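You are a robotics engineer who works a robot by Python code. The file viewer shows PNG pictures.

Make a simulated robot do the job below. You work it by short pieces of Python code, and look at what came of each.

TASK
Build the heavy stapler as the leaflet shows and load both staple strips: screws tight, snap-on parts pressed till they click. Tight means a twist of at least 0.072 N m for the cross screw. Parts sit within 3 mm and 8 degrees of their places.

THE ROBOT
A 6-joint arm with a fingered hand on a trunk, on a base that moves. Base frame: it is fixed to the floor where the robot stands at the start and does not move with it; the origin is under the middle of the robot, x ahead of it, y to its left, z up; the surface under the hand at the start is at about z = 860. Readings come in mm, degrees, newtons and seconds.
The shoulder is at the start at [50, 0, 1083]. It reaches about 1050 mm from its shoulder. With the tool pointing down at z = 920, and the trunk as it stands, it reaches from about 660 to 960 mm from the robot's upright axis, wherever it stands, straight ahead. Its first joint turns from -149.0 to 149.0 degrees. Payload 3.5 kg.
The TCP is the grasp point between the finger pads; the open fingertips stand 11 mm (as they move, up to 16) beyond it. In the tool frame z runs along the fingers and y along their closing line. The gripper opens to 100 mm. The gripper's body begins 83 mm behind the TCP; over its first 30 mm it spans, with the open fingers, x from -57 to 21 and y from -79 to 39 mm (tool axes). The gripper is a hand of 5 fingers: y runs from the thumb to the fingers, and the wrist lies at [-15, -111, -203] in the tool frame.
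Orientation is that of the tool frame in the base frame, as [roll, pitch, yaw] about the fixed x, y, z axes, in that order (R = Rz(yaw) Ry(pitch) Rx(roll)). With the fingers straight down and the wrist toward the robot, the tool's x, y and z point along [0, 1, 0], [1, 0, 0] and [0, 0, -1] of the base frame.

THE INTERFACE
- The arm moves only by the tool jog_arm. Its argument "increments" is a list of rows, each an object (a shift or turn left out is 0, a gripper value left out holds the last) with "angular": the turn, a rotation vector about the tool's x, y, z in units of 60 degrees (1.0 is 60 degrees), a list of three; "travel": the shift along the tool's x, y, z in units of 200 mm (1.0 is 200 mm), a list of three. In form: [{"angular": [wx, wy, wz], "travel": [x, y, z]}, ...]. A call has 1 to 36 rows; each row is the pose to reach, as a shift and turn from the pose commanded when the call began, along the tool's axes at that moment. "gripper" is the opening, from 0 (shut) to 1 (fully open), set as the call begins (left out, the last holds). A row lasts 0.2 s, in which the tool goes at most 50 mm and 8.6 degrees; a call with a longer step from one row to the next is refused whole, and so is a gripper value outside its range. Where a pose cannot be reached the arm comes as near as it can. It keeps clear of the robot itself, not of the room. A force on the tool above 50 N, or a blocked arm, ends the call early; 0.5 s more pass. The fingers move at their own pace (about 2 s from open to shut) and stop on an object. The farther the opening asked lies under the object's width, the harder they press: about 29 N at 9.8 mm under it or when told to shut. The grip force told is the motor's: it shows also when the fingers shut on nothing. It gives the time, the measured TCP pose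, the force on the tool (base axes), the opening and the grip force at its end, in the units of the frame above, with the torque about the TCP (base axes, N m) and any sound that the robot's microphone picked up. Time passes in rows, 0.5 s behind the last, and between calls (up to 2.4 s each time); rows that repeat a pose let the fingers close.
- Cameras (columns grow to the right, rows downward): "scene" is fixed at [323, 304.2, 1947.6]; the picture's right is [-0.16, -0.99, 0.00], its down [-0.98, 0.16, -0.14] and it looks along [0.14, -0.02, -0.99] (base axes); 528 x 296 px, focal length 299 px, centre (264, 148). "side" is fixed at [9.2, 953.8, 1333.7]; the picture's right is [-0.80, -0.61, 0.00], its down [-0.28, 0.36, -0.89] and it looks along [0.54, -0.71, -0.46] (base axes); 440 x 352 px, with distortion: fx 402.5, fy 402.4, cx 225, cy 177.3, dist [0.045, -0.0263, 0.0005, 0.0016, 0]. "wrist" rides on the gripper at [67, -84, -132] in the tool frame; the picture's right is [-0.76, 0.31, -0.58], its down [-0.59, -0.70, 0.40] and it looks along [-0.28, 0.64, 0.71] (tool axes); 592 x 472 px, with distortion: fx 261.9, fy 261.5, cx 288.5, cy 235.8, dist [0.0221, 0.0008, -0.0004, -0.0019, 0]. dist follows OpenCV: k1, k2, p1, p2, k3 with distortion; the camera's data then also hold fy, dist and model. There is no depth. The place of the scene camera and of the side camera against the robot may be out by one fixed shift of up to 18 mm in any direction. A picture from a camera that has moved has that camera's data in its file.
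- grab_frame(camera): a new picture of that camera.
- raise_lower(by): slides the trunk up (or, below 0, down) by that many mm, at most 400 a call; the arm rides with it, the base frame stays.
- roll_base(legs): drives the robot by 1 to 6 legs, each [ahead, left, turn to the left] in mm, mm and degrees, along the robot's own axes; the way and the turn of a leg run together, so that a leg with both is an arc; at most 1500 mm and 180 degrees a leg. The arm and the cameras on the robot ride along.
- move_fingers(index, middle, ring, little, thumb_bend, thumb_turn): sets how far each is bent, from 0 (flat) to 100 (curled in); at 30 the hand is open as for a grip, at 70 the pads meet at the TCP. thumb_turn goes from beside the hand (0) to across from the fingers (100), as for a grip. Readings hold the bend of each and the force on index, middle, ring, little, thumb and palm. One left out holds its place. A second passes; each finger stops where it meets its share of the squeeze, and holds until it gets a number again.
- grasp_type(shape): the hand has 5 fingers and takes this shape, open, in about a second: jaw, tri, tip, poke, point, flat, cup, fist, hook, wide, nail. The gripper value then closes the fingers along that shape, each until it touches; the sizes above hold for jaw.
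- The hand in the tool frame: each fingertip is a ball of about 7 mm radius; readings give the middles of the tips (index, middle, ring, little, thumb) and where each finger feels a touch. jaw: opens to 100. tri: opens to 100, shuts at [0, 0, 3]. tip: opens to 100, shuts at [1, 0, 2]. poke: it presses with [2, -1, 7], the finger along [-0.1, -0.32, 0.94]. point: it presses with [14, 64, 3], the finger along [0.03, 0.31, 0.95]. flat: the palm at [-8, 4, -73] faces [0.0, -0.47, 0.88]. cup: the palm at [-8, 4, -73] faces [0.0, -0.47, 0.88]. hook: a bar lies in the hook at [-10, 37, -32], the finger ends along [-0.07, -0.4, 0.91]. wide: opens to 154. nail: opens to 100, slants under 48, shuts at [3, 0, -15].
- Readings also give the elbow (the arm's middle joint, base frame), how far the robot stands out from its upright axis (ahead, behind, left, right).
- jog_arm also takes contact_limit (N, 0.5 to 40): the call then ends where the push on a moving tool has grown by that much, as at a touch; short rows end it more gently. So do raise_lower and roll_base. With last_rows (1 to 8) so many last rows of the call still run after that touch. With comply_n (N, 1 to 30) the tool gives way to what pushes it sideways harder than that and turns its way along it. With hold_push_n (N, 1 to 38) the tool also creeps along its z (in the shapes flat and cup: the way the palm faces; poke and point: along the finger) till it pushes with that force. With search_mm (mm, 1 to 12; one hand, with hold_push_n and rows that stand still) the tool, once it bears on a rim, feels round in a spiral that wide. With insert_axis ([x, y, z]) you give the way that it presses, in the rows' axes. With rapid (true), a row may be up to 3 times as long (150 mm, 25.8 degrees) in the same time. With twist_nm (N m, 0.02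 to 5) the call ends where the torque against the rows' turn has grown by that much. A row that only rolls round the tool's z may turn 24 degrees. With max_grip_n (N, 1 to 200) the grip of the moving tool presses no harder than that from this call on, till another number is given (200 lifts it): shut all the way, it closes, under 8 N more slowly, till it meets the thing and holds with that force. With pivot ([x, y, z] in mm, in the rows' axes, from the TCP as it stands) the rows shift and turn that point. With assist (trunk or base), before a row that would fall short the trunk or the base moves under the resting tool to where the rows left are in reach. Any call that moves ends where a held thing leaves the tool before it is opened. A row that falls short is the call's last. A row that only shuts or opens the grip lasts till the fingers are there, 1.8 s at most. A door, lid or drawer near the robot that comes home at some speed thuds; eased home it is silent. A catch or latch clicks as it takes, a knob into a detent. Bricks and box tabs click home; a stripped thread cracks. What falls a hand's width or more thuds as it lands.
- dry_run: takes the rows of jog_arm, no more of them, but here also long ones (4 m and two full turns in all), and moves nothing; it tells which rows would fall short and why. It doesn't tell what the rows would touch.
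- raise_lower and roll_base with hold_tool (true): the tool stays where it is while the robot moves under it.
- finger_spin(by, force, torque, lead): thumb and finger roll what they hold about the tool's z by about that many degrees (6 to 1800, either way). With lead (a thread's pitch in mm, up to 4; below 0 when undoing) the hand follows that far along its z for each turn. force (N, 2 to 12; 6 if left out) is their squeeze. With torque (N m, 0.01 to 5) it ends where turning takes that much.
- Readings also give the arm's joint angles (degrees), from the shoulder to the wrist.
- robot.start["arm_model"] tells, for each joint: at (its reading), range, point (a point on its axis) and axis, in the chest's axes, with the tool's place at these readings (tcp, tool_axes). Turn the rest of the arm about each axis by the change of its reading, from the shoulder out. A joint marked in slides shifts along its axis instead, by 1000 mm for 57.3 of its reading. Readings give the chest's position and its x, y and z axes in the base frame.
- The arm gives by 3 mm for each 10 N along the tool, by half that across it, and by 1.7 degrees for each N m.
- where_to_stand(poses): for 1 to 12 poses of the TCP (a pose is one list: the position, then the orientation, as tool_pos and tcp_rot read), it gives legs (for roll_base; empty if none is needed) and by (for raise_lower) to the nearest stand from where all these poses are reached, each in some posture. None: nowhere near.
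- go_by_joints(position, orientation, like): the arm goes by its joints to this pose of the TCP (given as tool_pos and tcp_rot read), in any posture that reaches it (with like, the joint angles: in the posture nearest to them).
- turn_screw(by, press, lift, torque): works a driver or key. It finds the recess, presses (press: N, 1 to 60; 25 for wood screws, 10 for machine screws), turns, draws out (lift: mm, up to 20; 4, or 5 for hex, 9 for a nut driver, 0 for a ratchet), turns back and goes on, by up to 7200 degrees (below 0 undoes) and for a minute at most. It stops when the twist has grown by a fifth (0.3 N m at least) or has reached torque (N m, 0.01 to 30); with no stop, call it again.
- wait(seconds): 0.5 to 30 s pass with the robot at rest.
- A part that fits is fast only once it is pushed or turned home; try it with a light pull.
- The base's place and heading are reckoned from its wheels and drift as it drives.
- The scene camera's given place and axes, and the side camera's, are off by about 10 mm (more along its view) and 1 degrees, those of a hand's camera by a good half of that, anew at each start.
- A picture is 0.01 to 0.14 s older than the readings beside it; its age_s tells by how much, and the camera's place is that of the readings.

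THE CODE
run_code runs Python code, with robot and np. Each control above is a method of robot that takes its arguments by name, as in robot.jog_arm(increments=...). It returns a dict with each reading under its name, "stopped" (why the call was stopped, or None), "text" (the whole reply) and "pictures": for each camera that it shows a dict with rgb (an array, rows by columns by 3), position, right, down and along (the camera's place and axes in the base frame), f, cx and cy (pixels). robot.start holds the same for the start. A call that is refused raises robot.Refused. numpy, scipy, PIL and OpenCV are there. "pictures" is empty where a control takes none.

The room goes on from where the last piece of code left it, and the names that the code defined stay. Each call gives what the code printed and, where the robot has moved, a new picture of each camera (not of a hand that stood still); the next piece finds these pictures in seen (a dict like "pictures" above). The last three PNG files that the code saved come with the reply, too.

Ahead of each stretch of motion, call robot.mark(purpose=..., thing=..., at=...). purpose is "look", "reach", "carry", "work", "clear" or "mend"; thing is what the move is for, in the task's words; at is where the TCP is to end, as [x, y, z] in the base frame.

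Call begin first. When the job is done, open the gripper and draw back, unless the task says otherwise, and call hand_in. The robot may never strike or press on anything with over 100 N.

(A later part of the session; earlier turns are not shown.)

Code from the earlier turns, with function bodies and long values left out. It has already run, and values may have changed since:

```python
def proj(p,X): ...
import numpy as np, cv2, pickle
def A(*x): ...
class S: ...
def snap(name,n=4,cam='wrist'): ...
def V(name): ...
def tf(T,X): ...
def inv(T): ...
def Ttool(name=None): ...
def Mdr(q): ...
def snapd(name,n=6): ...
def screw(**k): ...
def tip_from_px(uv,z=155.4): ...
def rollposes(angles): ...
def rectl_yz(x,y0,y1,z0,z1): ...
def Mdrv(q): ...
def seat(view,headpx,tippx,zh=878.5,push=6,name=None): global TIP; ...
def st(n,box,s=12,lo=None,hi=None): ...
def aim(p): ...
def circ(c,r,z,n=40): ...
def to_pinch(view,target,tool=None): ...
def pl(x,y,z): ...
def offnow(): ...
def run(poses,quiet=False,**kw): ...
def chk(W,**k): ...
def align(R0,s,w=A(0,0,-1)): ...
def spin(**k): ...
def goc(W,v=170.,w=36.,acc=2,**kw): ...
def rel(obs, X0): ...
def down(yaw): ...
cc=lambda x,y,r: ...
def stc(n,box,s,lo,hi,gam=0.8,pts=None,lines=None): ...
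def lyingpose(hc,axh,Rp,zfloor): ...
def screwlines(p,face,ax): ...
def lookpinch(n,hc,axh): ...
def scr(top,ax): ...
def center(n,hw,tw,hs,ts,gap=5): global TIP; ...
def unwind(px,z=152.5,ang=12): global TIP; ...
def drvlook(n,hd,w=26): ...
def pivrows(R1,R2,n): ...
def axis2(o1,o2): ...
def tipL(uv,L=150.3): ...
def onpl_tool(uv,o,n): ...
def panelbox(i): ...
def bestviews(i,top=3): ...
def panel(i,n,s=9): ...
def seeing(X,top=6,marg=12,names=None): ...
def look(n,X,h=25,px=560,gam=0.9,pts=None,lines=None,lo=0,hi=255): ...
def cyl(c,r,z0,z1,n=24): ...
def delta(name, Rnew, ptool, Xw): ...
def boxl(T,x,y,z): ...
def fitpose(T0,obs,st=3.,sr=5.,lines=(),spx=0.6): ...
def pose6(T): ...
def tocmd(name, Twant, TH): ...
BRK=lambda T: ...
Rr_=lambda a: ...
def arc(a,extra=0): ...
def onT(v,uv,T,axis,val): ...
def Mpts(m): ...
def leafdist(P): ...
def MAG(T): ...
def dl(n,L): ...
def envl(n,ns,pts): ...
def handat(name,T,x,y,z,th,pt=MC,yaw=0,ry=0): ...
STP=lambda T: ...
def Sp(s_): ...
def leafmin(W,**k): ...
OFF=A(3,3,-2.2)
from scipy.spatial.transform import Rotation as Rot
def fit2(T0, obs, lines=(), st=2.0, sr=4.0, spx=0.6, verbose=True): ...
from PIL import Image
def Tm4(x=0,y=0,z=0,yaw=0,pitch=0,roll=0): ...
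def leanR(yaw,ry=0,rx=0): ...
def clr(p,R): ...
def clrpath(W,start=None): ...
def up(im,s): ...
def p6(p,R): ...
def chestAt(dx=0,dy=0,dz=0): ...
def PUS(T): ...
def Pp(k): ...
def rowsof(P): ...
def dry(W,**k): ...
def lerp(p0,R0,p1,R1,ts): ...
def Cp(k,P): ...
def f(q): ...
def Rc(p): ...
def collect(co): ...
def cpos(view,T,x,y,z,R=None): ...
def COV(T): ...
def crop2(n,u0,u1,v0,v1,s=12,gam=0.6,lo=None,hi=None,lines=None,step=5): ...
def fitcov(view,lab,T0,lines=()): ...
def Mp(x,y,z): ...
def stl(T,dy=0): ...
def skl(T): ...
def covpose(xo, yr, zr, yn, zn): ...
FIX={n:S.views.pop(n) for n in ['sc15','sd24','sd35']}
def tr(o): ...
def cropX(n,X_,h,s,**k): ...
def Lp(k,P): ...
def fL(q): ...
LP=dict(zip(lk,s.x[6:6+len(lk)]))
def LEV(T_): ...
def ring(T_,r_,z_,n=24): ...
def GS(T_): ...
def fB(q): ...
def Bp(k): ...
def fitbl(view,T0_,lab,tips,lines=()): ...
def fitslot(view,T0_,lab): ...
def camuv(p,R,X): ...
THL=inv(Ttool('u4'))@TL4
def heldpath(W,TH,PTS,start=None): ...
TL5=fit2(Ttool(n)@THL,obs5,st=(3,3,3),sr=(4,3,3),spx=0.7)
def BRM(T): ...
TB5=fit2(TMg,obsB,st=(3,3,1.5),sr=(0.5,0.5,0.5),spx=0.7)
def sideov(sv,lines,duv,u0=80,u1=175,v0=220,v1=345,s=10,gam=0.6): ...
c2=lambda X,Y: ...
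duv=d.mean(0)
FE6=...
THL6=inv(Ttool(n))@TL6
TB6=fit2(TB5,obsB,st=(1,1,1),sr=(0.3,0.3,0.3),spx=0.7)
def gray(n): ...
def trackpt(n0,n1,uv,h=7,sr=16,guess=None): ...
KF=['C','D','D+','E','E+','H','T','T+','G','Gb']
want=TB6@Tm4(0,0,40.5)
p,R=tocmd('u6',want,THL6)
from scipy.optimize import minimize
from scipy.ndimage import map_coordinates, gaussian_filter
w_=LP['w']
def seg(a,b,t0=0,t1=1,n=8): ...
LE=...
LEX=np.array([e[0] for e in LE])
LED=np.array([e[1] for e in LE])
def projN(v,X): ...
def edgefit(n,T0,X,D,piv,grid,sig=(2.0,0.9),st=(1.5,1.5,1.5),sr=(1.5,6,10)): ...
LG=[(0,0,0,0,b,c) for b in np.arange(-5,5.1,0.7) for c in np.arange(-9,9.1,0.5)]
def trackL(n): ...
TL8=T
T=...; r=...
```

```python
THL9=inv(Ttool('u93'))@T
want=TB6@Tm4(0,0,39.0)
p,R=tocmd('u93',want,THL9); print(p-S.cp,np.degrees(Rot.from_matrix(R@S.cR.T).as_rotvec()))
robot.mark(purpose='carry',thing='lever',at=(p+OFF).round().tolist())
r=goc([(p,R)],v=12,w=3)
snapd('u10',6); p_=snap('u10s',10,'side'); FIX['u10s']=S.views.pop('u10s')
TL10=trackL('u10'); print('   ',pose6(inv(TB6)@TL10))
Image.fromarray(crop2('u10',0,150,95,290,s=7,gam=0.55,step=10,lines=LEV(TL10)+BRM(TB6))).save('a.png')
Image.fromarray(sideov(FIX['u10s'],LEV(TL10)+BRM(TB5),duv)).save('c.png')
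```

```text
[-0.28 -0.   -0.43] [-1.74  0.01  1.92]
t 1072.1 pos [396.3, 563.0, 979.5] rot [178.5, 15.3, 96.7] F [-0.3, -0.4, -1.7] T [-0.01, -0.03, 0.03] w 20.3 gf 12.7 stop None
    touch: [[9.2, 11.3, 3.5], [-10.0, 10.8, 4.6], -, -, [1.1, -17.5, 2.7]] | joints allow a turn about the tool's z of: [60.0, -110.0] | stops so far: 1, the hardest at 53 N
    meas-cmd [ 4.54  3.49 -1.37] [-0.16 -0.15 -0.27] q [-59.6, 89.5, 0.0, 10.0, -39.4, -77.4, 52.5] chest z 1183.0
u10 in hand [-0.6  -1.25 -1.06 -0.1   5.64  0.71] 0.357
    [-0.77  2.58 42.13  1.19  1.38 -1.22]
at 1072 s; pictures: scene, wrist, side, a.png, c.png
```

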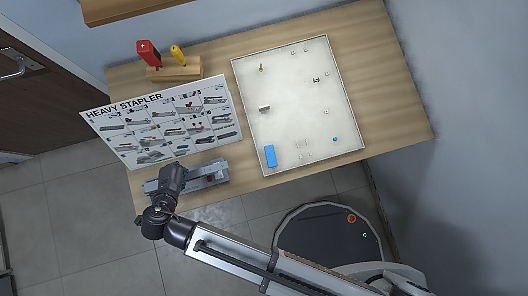

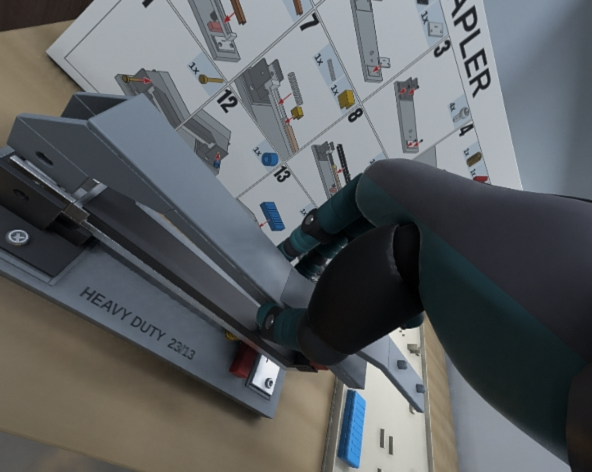

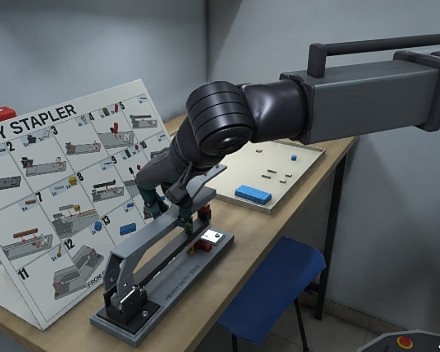

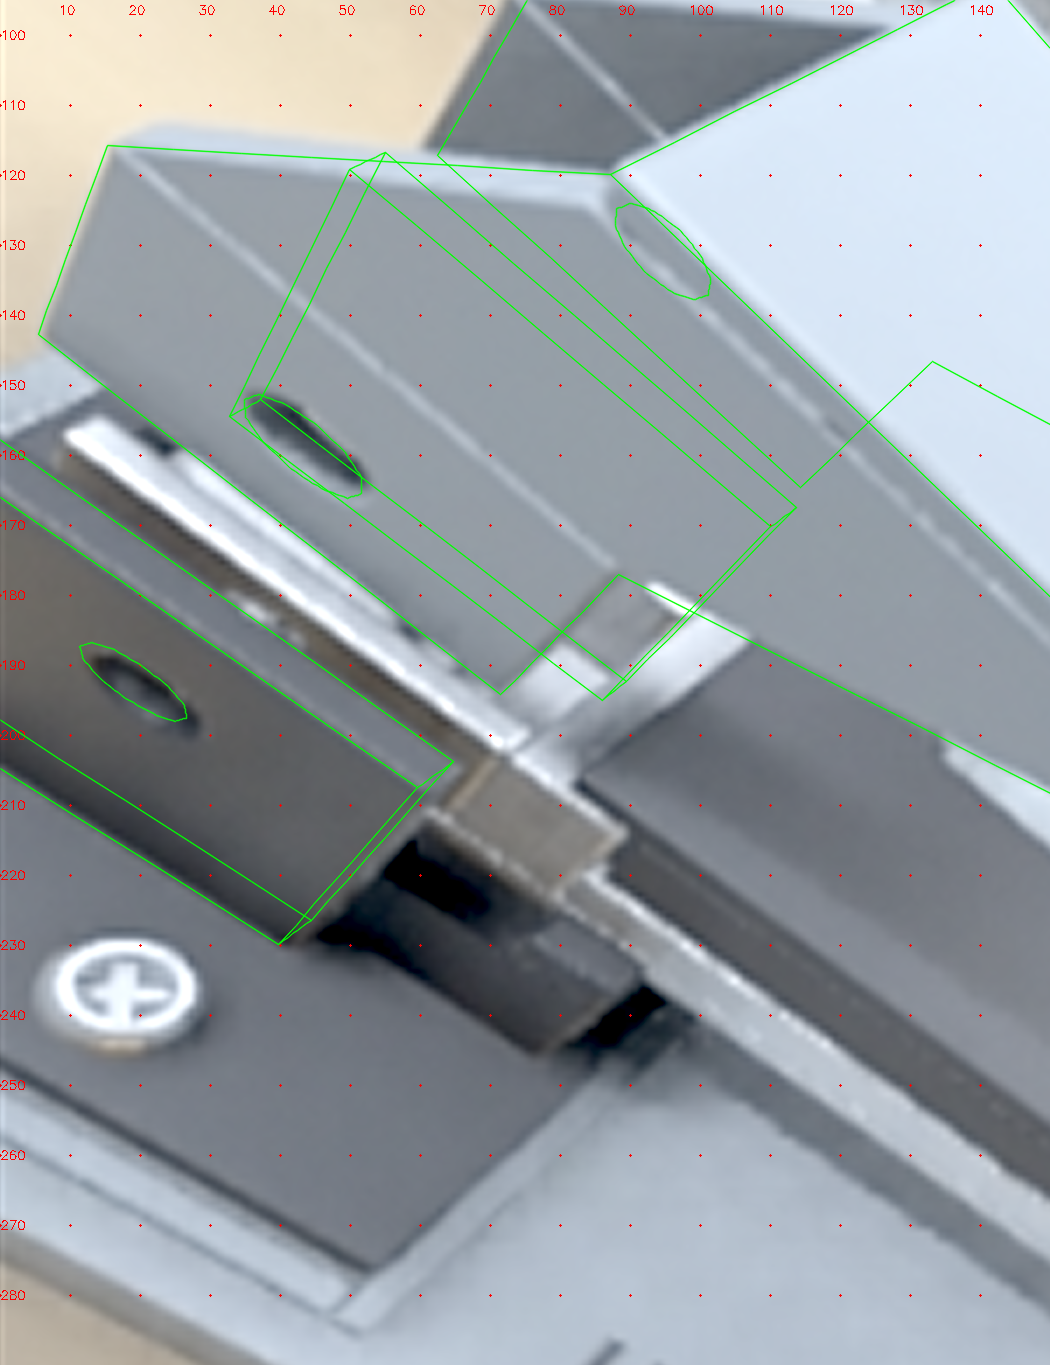

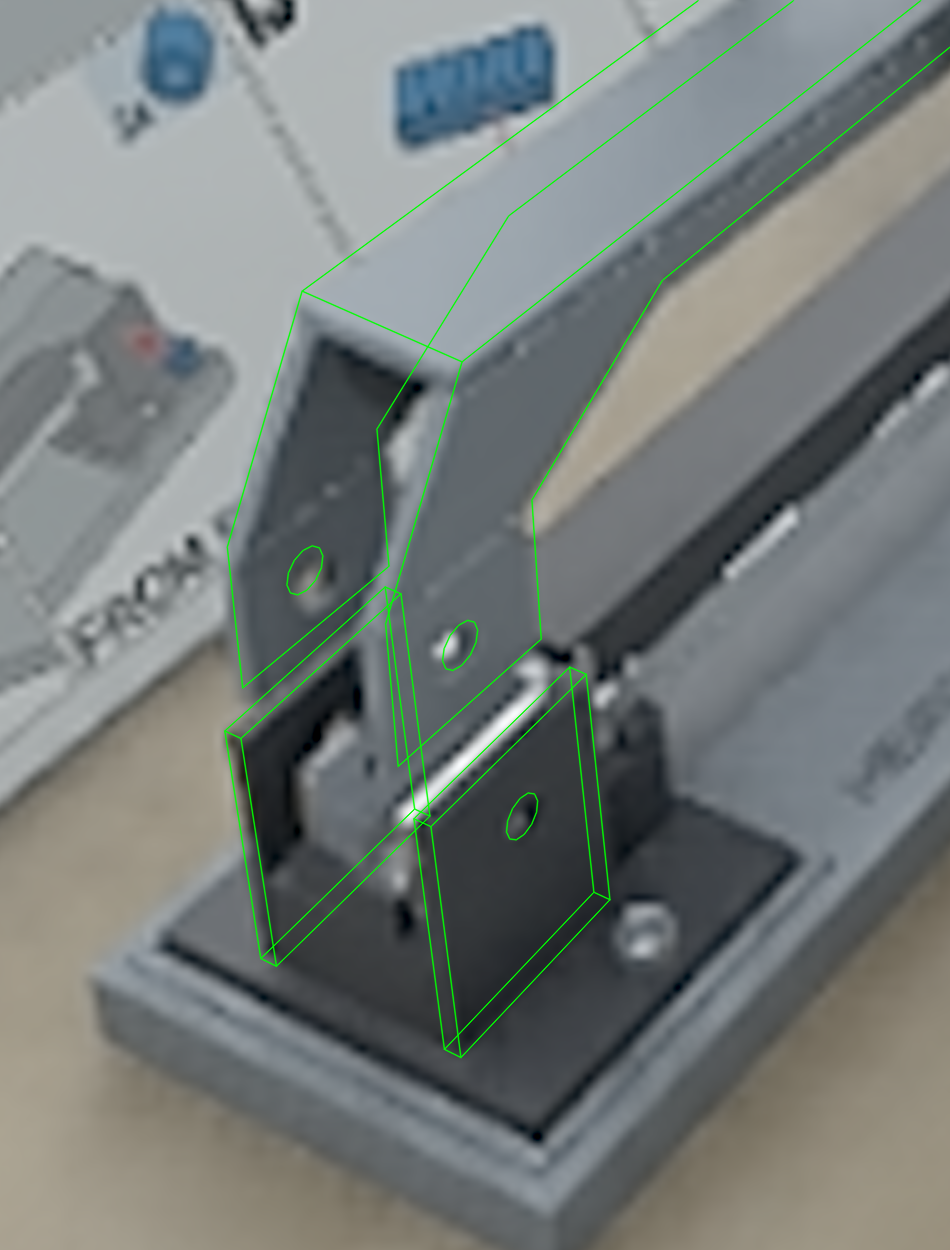

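```python
XSC=onT('u5',(35,242),TB5,'z',-15); XHO=A(0,-18.7,12); XCO=onT('u5',(65.5,278.5),TB5,'z',-18.3); print(XSC,XCO)
def trackB(n,T0=None,vb=False):
    T0=TB5 if T0 is None else T0; ob=[]
    for X,uv,h in [(XSC,(35,242),11),(XHO,(35.7,205.2),8),(XCO,(65.5,278.5),8),(A(16,-18.7,-18.3),(56.3,237),6)]:
        g=proj(V(n),tf(T0,X))
        if g[0]<h+2: continue
        q,m=trackpt('u5',n,uv,h=h,sr=6,guess=g)
        if vb: print((q-g).round(1),round(m,2))
        if m>0.6: ob.append((n,X,q))
    return fit2(T0,ob,st=(1.5,1.5,1.0),sr=(0.25,0.25,0.25),spx=0.7,verbose=vb)
TB10=trackB('u10',vb=True); print(pose6(inv(TB10)@TL10))
THL10=inv(Ttool('u10'))@TL10
want=TB10@Tm4(0.3,-0.4,35.5,0,0.8)
p,R=tocmd('u10',want,THL10); print(p-S.cp,np.degrees(Rot.from_matrix(R@S.cR.T).as_rotvec()))
robot.mark(purpose='carry',thing='lever',at=(p+OFF).round().tolist())
r=goc([(p+A(0,0,3),R),(p,R)],v=12,w=3)
snapd('u11',6); p_=snap('u11s',10,'side'); FIX['u11s']=S.views.pop('u11s')
TL11=trackL('u11'); TB11=trackB('u11'); print('   ',pose6(inv(TB11)@TL11))
Image.fromarray(crop2('u11',0,150,95,290,s=7,gam=0.55,step=10,lines=LEV(TL11)+BRM(TB11))).save('a.png')
Image.fromarray(sideov(FIX['u11s'],LEV(TB5@inv(TB11)@TL11)+BRM(TB5),duv)).save('c.png')
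```

```text
[ 11.37 -28.32 -15.  ] [ 38.17 -36.12 -18.3 ]
[1.2 1. ] 0.8
[1.2 1.5] 0.57
[0.5 1.5] 0.98
[2.  0.8] 0.99
dq [ 0.84 -0.14  0.12  0.01  0.01 -0.1 ] sd [0.24 0.34 0.94 0.25 0.25 0.24] res [ 0.1  0.1  0.6 -0.5 -0.8  0.3]
[-1.78  2.47 41.76  1.29  1.4  -1.08]
[ 0.68 -1.53 -5.  ] [-0.77  1.19  1.11]
t 1073.7 pos [395.9, 561.4, 973.4] rot [-179.9, 15.8, 98.1] F [0.2, -0.4, -2.7] T [0.03, -0.01, -0.02] w 20.1 gf 13.0 stop None
    touch: [[10.2, 10.4, 2.8], [-8.9, 11.9, 3.4], -, -, [-0.3, -18.2, 3.3]] | joints allow a turn about the tool's z of: [60.0, -100.0] | stops so far: 1, the hardest at 53 N
    meas-cmd [ 3.46  3.42 -2.47] [-0.1   0.11 -0.4 ] q [-59.2, 89.2, 0.0, 10.1, -38.1, -77.5, 50.6] chest z 1183.0
u11 in hand [-0.36 -0.84 -1.2  -0.75  6.91  3.05] 0.323
    [ 0.06 -5.38 37.75 -1.11  2.15  2.14]
at 1074 s; pictures: scene, wrist, side, a.png, c.png
```

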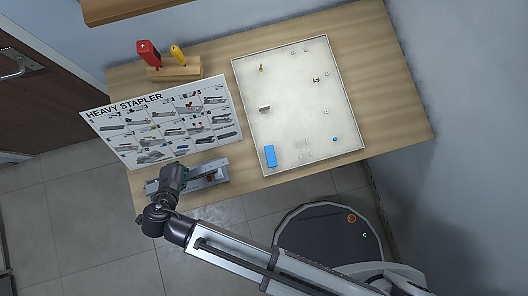

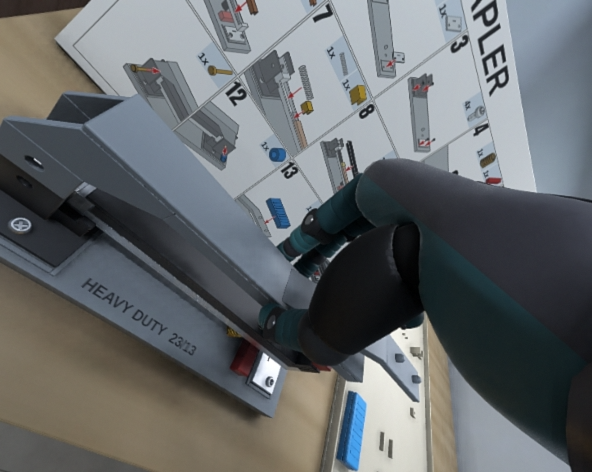

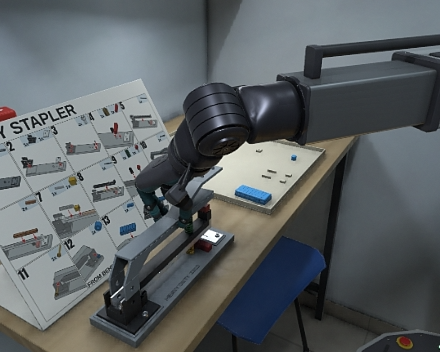

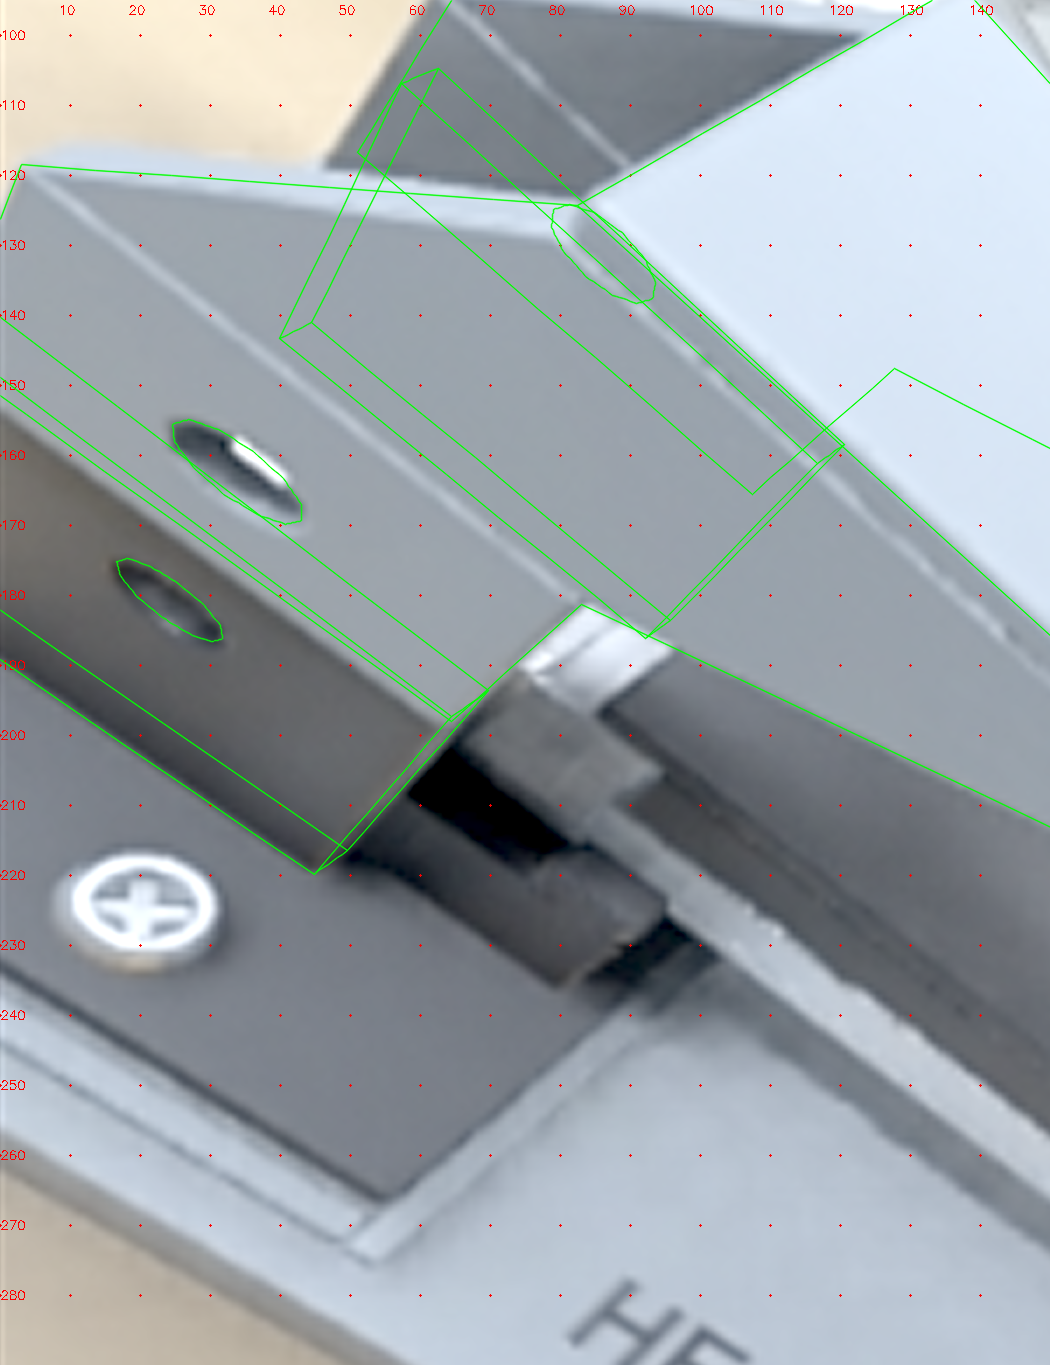

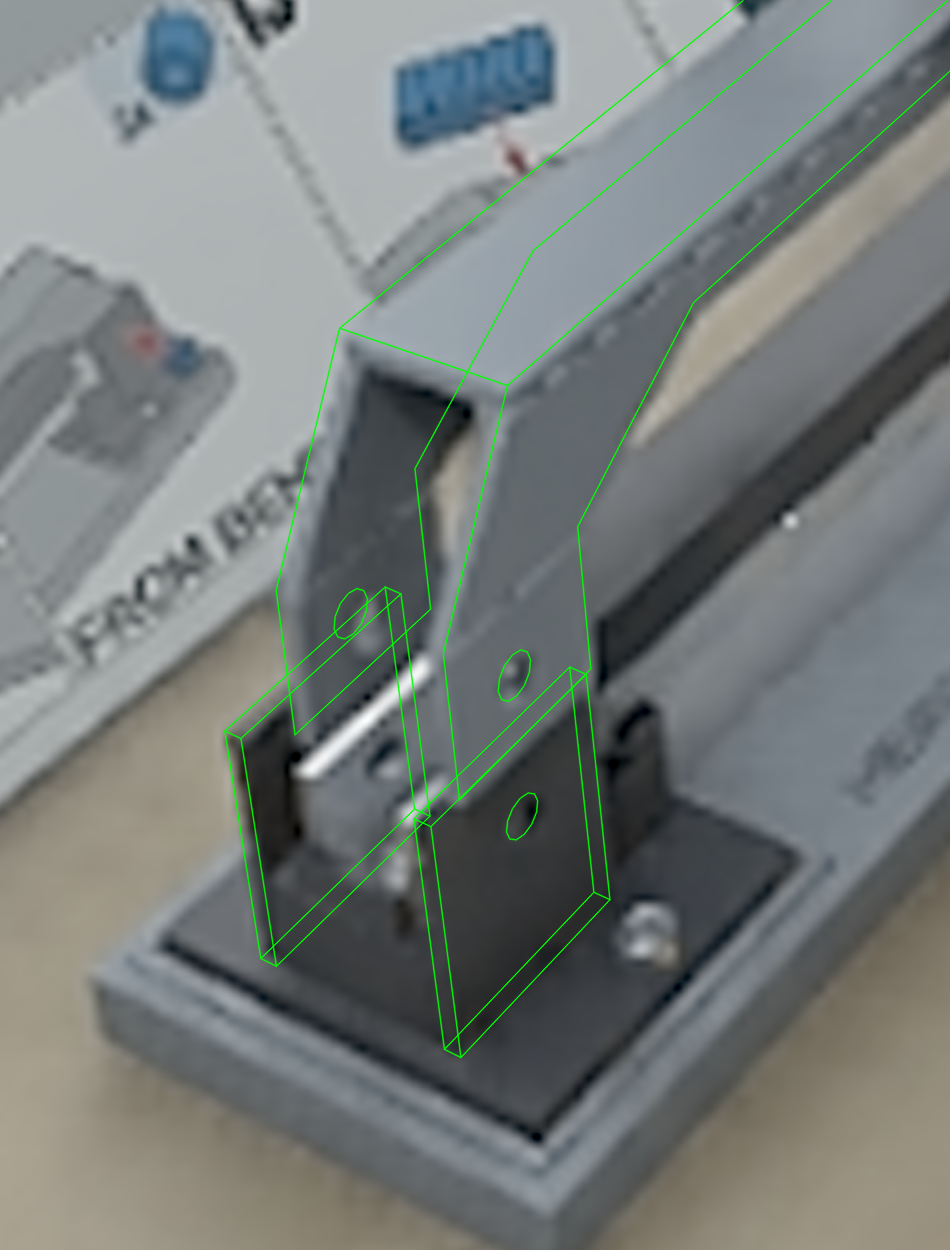

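```python
for i in range(2):
    r=robot.wait(seconds=0.5); S.last=r
    n='u12%d'%i; snapd(n,3); TLn=trackL(n); TBn=trackB(n); print(r['time_s'],r['ft_force'],pose6(inv(TBn)@TLn))
```

```text
u120 in hand [-0.91 -1.32 -1.13 -0.17  7.04  1.48] 0.33
1074.3 [0.5, 0.2, -1.5] [-0.85 -3.16 35.86  0.21  2.13  1.13]
u121 in hand [-0.94 -1.24 -1.17 -0.19  7.01  1.44] 0.33
1074.9 [0.0, 0.1, -1.9] [-0.85 -2.99 35.75  0.2   2.12  1.08]
at 1075 s; pictures: scene, wrist, side
```

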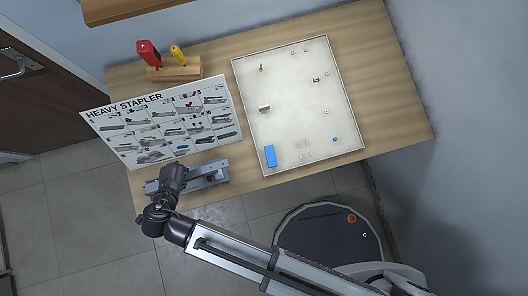

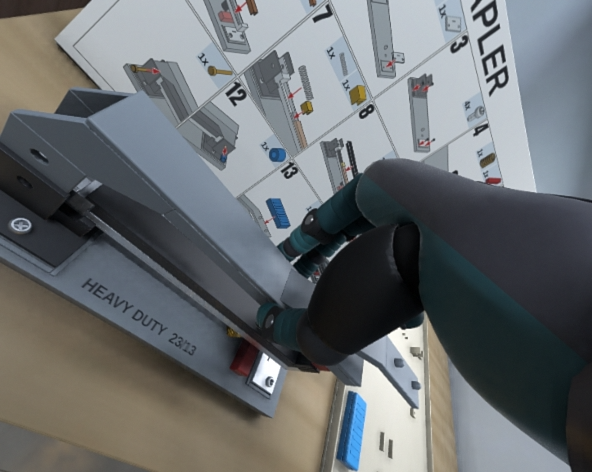

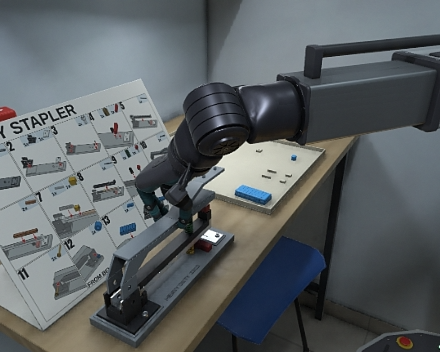

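```python
THn=inv(Ttool(n))@TLn
rel=inv(TBn)@TLn
want=TBn@Tm4(0,0.1,rel[2,3]+0.3,0,1.6)
p,R=tocmd(n,want,THn); print(p-S.cp,np.degrees(Rot.from_matrix(R@S.cR.T).as_rotvec()))
robot.mark(purpose='carry',thing='lever',at=(p+OFF-A(0,0,6)).round().tolist())
e=lambda t: t*t*(3-2*t)
P=lerp(S.cp,S.cR,p,R,[e(t) for t in np.linspace(0,1,7)[1:]])+lerp(p,R,p-A(0,0,6),R,[e(t) for t in np.linspace(0,1,7)[1:]])
r=run(P,contact_limit=3)
n='u13'; snapd(n,6); p_=snap(n+'s',10,'side'); FIX[n+'s']=S.views.pop(n+'s')
TLn=trackL(n); TBn=trackB(n); print('   ',pose6(inv(TBn)@TLn))
Image.fromarray(crop2(n,0,150,85,280,s=7,gam=0.55,step=10)).save('a.png')
Image.fromarray(sideov(FIX[n+'s'],[],duv)).save('c.png')
```

```text
[ 0.94 -0.46  1.42] [-0.55  0.13 -1.07]
t 1077.7 pos [399.0, 561.5, 970.3] rot [-179.9, 16.3, 97.3] F [0.0, -0.1, -2.0] T [0.02, 0.01, 0.01] w 22.1 gf 12.7 stop None
    touch: [[7.6, 12.5, 3.8], [-9.1, 12.6, 3.4], -, -, [-0.1, -17.1, 3.6]] | joints allow a turn about the tool's z of: [60.0, -100.0] | stops so far: 1, the hardest at 53 N
    meas-cmd [ 5.62  3.98 -0.98] [-0.04 -0.09 -0.13] q [-59.3, 88.8, 0.0, 10.4, -38.6, -78.1, 51.4] chest z 1183.0
u13 in hand [-0.53  0.19 -1.08 -1.27  7.8   1.49] 0.345
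    [-0.61  1.14 34.89 -1.49  2.5  -0.26]
at 1078 s; pictures: scene, wrist, side, a.png, c.png
```

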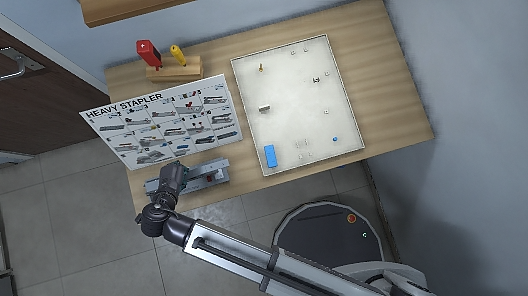

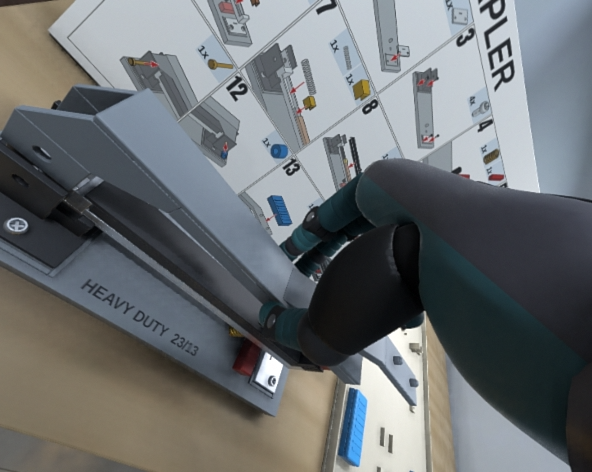

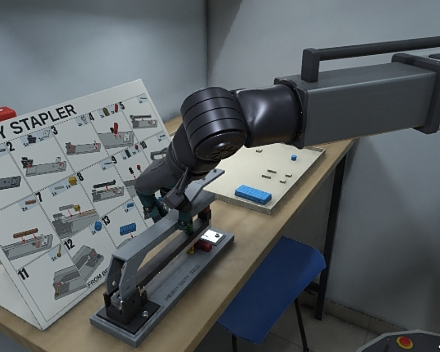

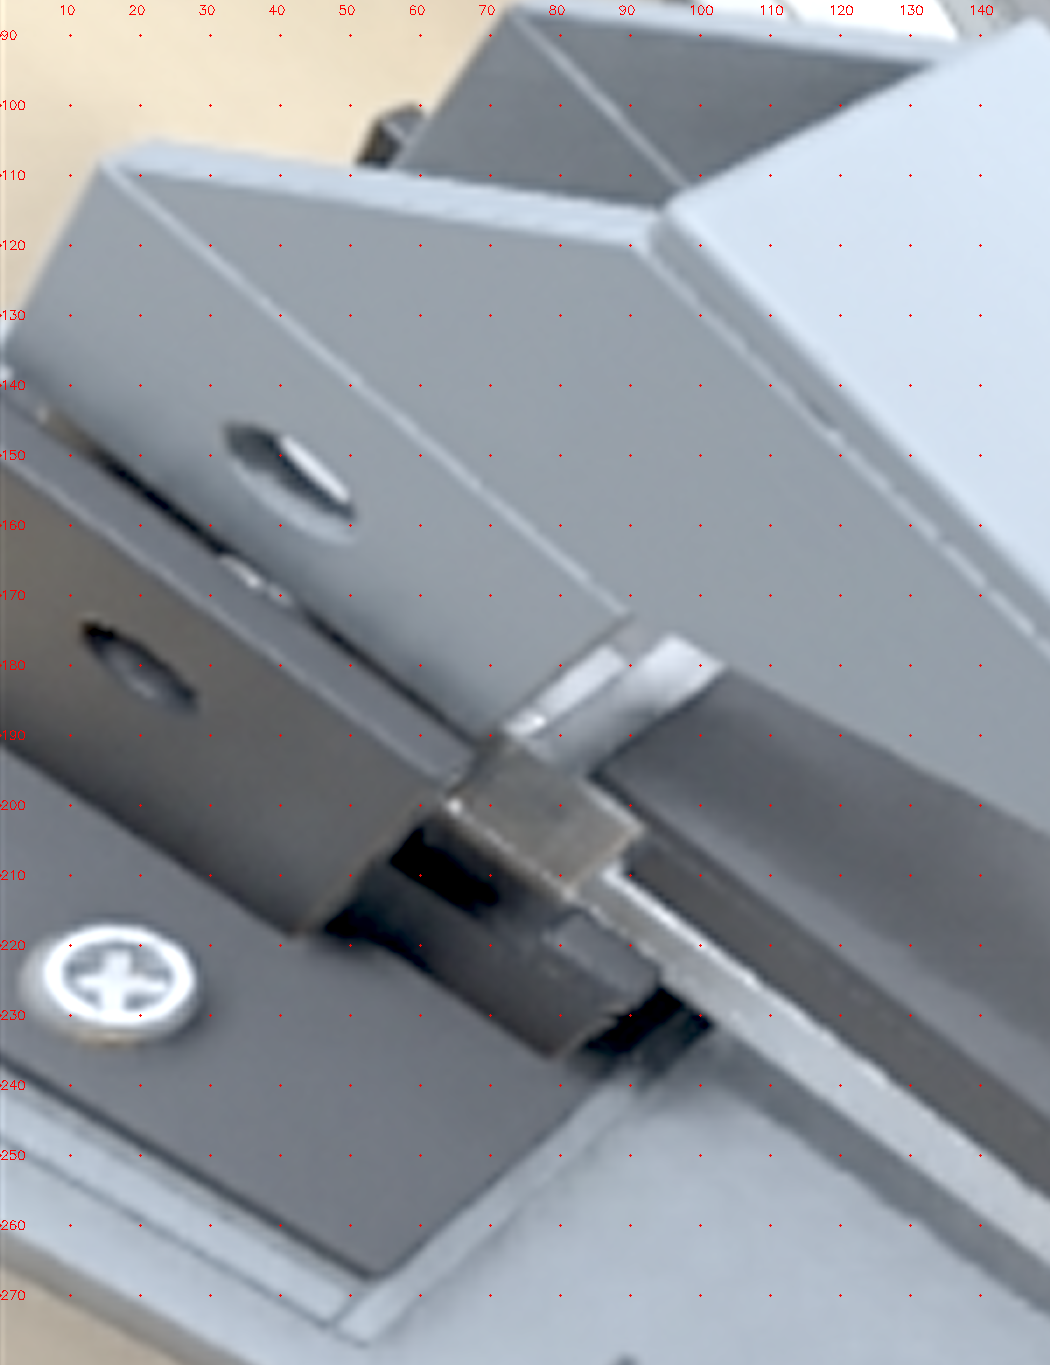

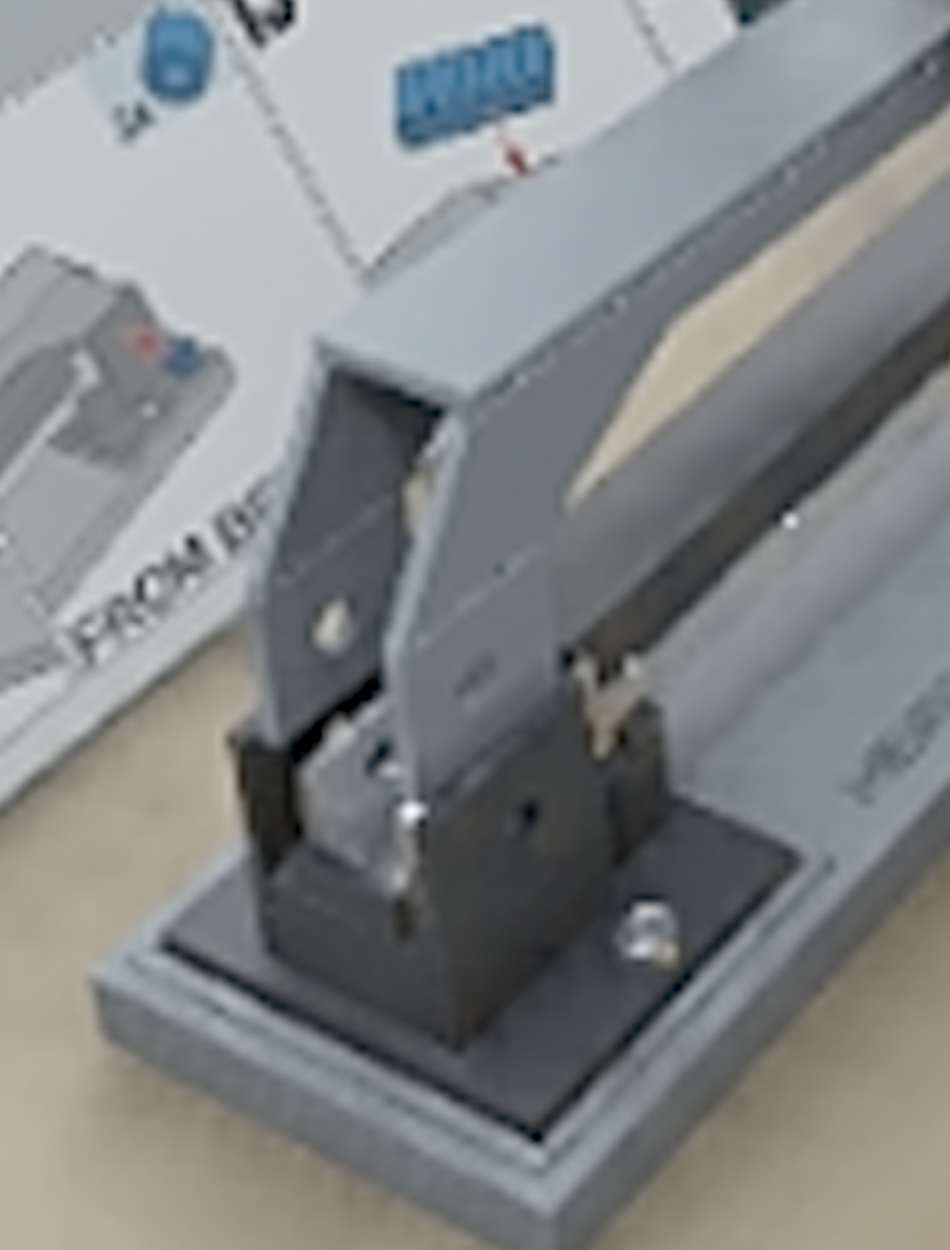

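```python
def sidefit(ns,Trel,vb=True):
    sv=FIX[ns]; im=np.log(sv['f32'].astype(np.float32)+20)
    E_=seg(Lp('E',LP),Lp('E+',LP),0.1,0.9,8)+seg(Lp('E+',LP),Lp('G+',LP),0.02,0.2,8)+seg(Lp('D+',LP),(4.5,w_,43),0.1,0.9,8)+seg(Lp('A+',LP),Lp('D+',LP),0.3,0.9,5)+seg(Lp('C',LP),Lp('F',LP),0.3,0.9,8)+seg(Lp('F',LP),Lp('Gb',LP),0.02,0.15,6)+seg(Lp('E',LP),Lp('G',LP),0.02,0.2,8)
    X=np.array([e[0] for e in E_]); D=np.array([e[1] for e in E_]); s=0.7
    G=[(gaussian_filter(im[...,c],s,order=(0,1)),gaussian_filter(im[...,c],s,order=(1,0))) for c in range(3)]
    T=TB5@Trel; P0=projN(sv,tf(T,X))+duv; t=projN(sv,tf(T,X+D))+duv-P0; t/=np.linalg.norm(t,axis=1)[:,None]; best=(0,)
    for du in np.arange(-3,3,0.1):
        for dv in np.arange(-3,3,0.1):
            P=P0+[du,dv]; g=0
            for gx,gy in G: g=g+(map_coordinates(gx,P[:,::-1].T,order=1)*-t[:,1]+map_coordinates(gy,P[:,::-1].T,order=1)*t[:,0])**2
            sc=np.sum(g**0.25)
            if sc>best[0]: best=(sc,du,dv)
    return np.array(best[1:]).round(2)
rel13=inv(TBn)@TLn
for ns,rel in [('u5s',inv(TB5)@TL5),('u10s',inv(TB10)@TL10),('u11s',inv(TB11)@TL11),('u13s',rel13)]: print(ns,sidefit(ns,rel))
Image.fromarray(sideov(FIX['u13s'],LEV(TB5@rel13)+BRM(TB5),duv)).save('c.png')
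Image.fromarray(crop2(n,0,150,85,280,s=7,gam=0.55,step=10,lines=LEV(TLn)+BRM(TBn))).save('a.png')
```

```text
u5s [0.6 0.9]
u10s [0.  1.6]
u11s [0.2 1.6]
u13s [1.1 0.7]
at 1078 s; pictures: c.png, a.png
```

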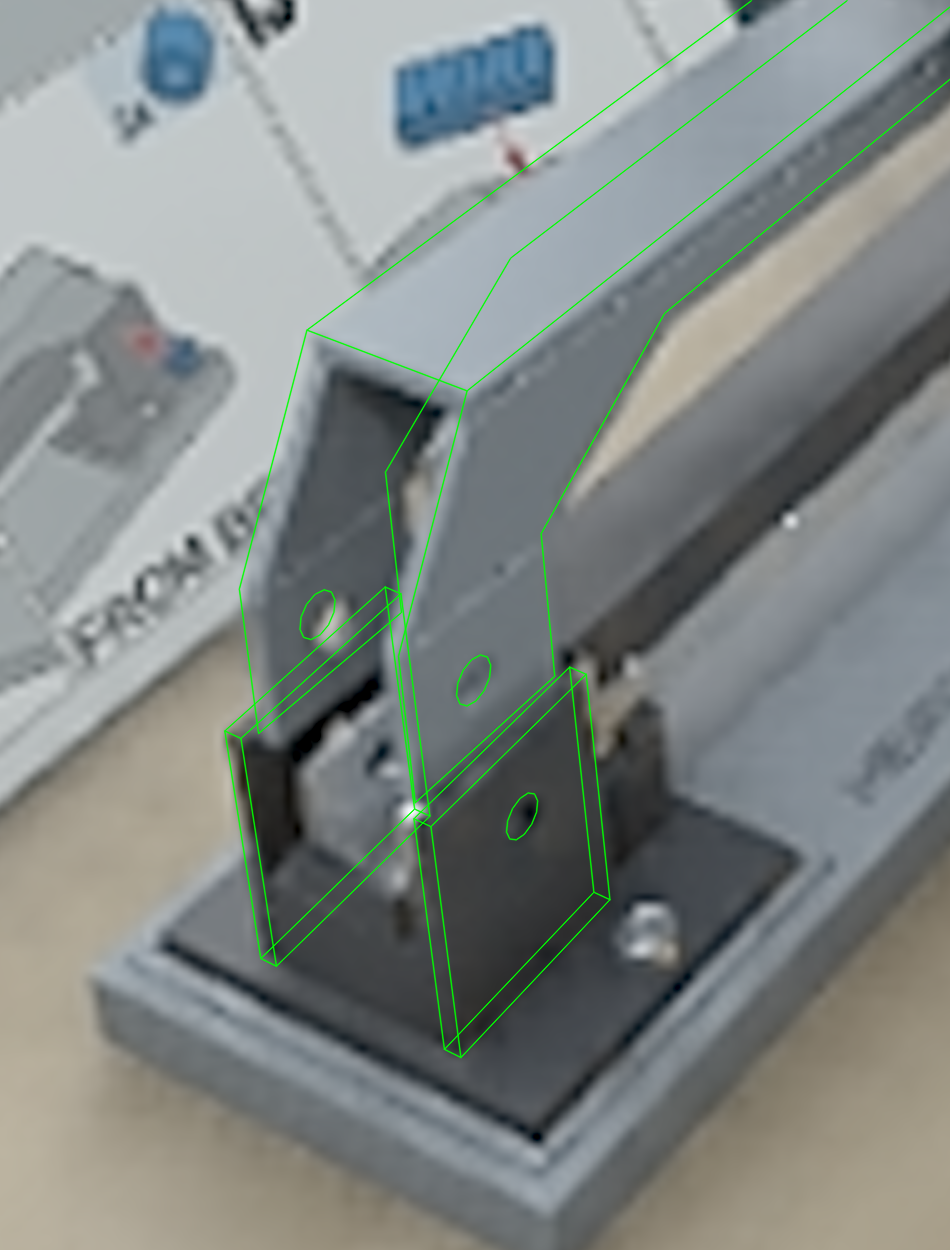

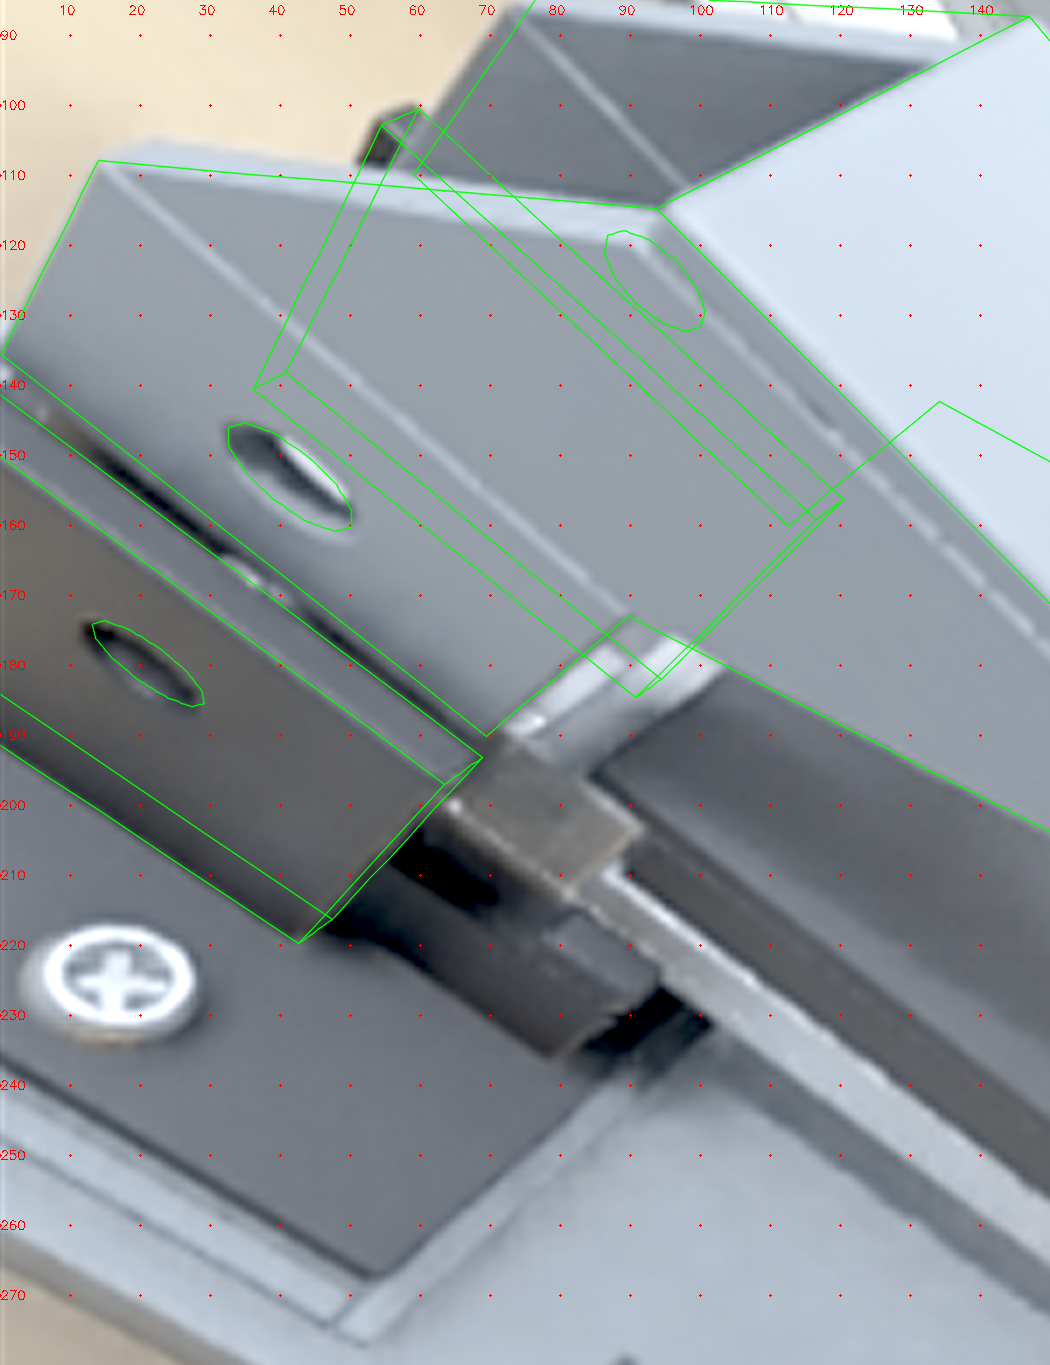

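```python
def stepL(want,rows=9,name=None,**kw):
    global n,TLn,TBn
    p,R=tocmd(n,TBn@want,inv(Ttool(n))@TLn); print(p-S.cp,np.degrees(Rot.from_matrix(R@S.cR.T).as_rotvec()))
    robot.mark(purpose='carry',thing='lever',at=(p+OFF).round().tolist())
    r=run(lerp(S.cp,S.cR,p,R,[e(t) for t in np.linspace(0,1,rows+1)[1:]]),**kw)
    n=name; snapd(n,6); p_=snap(n+'s',10,'side'); FIX[n+'s']=S.views.pop(n+'s')
    TLn=trackL(n); TBn=trackB(n); print('   ',pose6(inv(TBn)@TLn),sidefit(n+'s',inv(TBn)@TLn))
    Image.fromarray(crop2(n,0,150,75,270,s=7,gam=0.55,step=10,lines=LEV(TLn)[:3]+BRM(TBn)[-1:])).save('a.png')
    Image.fromarray(sideov(FIX[n+'s'],[],duv)).save('c.png'); return r
LG=[(0,0,0,0,b,c) for b in np.arange(2,16,0.7) for c in np.arange(-5,7,0.5)]
def trackL(n):
    T,q,s=edgefit(n,Ttool(n)@THL@Tm4(125,0,39.5)@Tm4(0,0,0,1.5,7.5)@Tm4(-125,0,-39.5),LEX,LED,A(125,0,39.5),[(0,0,0,0,b,c) for b in np.arange(-7,8,0.7) for c in np.arange(-6,6,0.5)]); print(n,'in hand',q.round(2),round(s,3)); return T
r=stepL(Tm4(-0.2,0.3,24.5,-0.2,0.3,-0.6),name='u14',contact_limit=3)
```

```text
[-1.53  0.95 -5.54] [-2.06 -1.19  0.03]
t 1079.6 pos [396.9, 562.5, 963.9] rot [179.6, 18.4, 97.3] F [-0.3, -0.1, -2.6] T [0.01, -0.05, 0.02] w 22.1 gf 13.2 stop None
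    touch: [[8.0, 11.6, 3.5], [-9.1, 13.2, 3.9], -, -, [0.3, -16.7, 3.5]] | joints allow a turn about the tool's z of: [60.0, -100.0] | stops so far: 1, the hardest at 53 N
    meas-cmd [ 5.05  4.03 -1.84] [-0.    0.36 -0.01] q [-59.9, 88.1, 0.0, 10.6, -40.4, -78.8, 51.4] chest z 1183.0
u14 in hand [-0.15 -0.1  -0.53 -0.61  0.29 -0.2 ] 0.333
    [ 0.01  0.34 24.93 -0.38  0.29 -0.1 ] [0.1 1.3]
at 1080 s; pictures: scene, wrist, side, a.png, c.png
```

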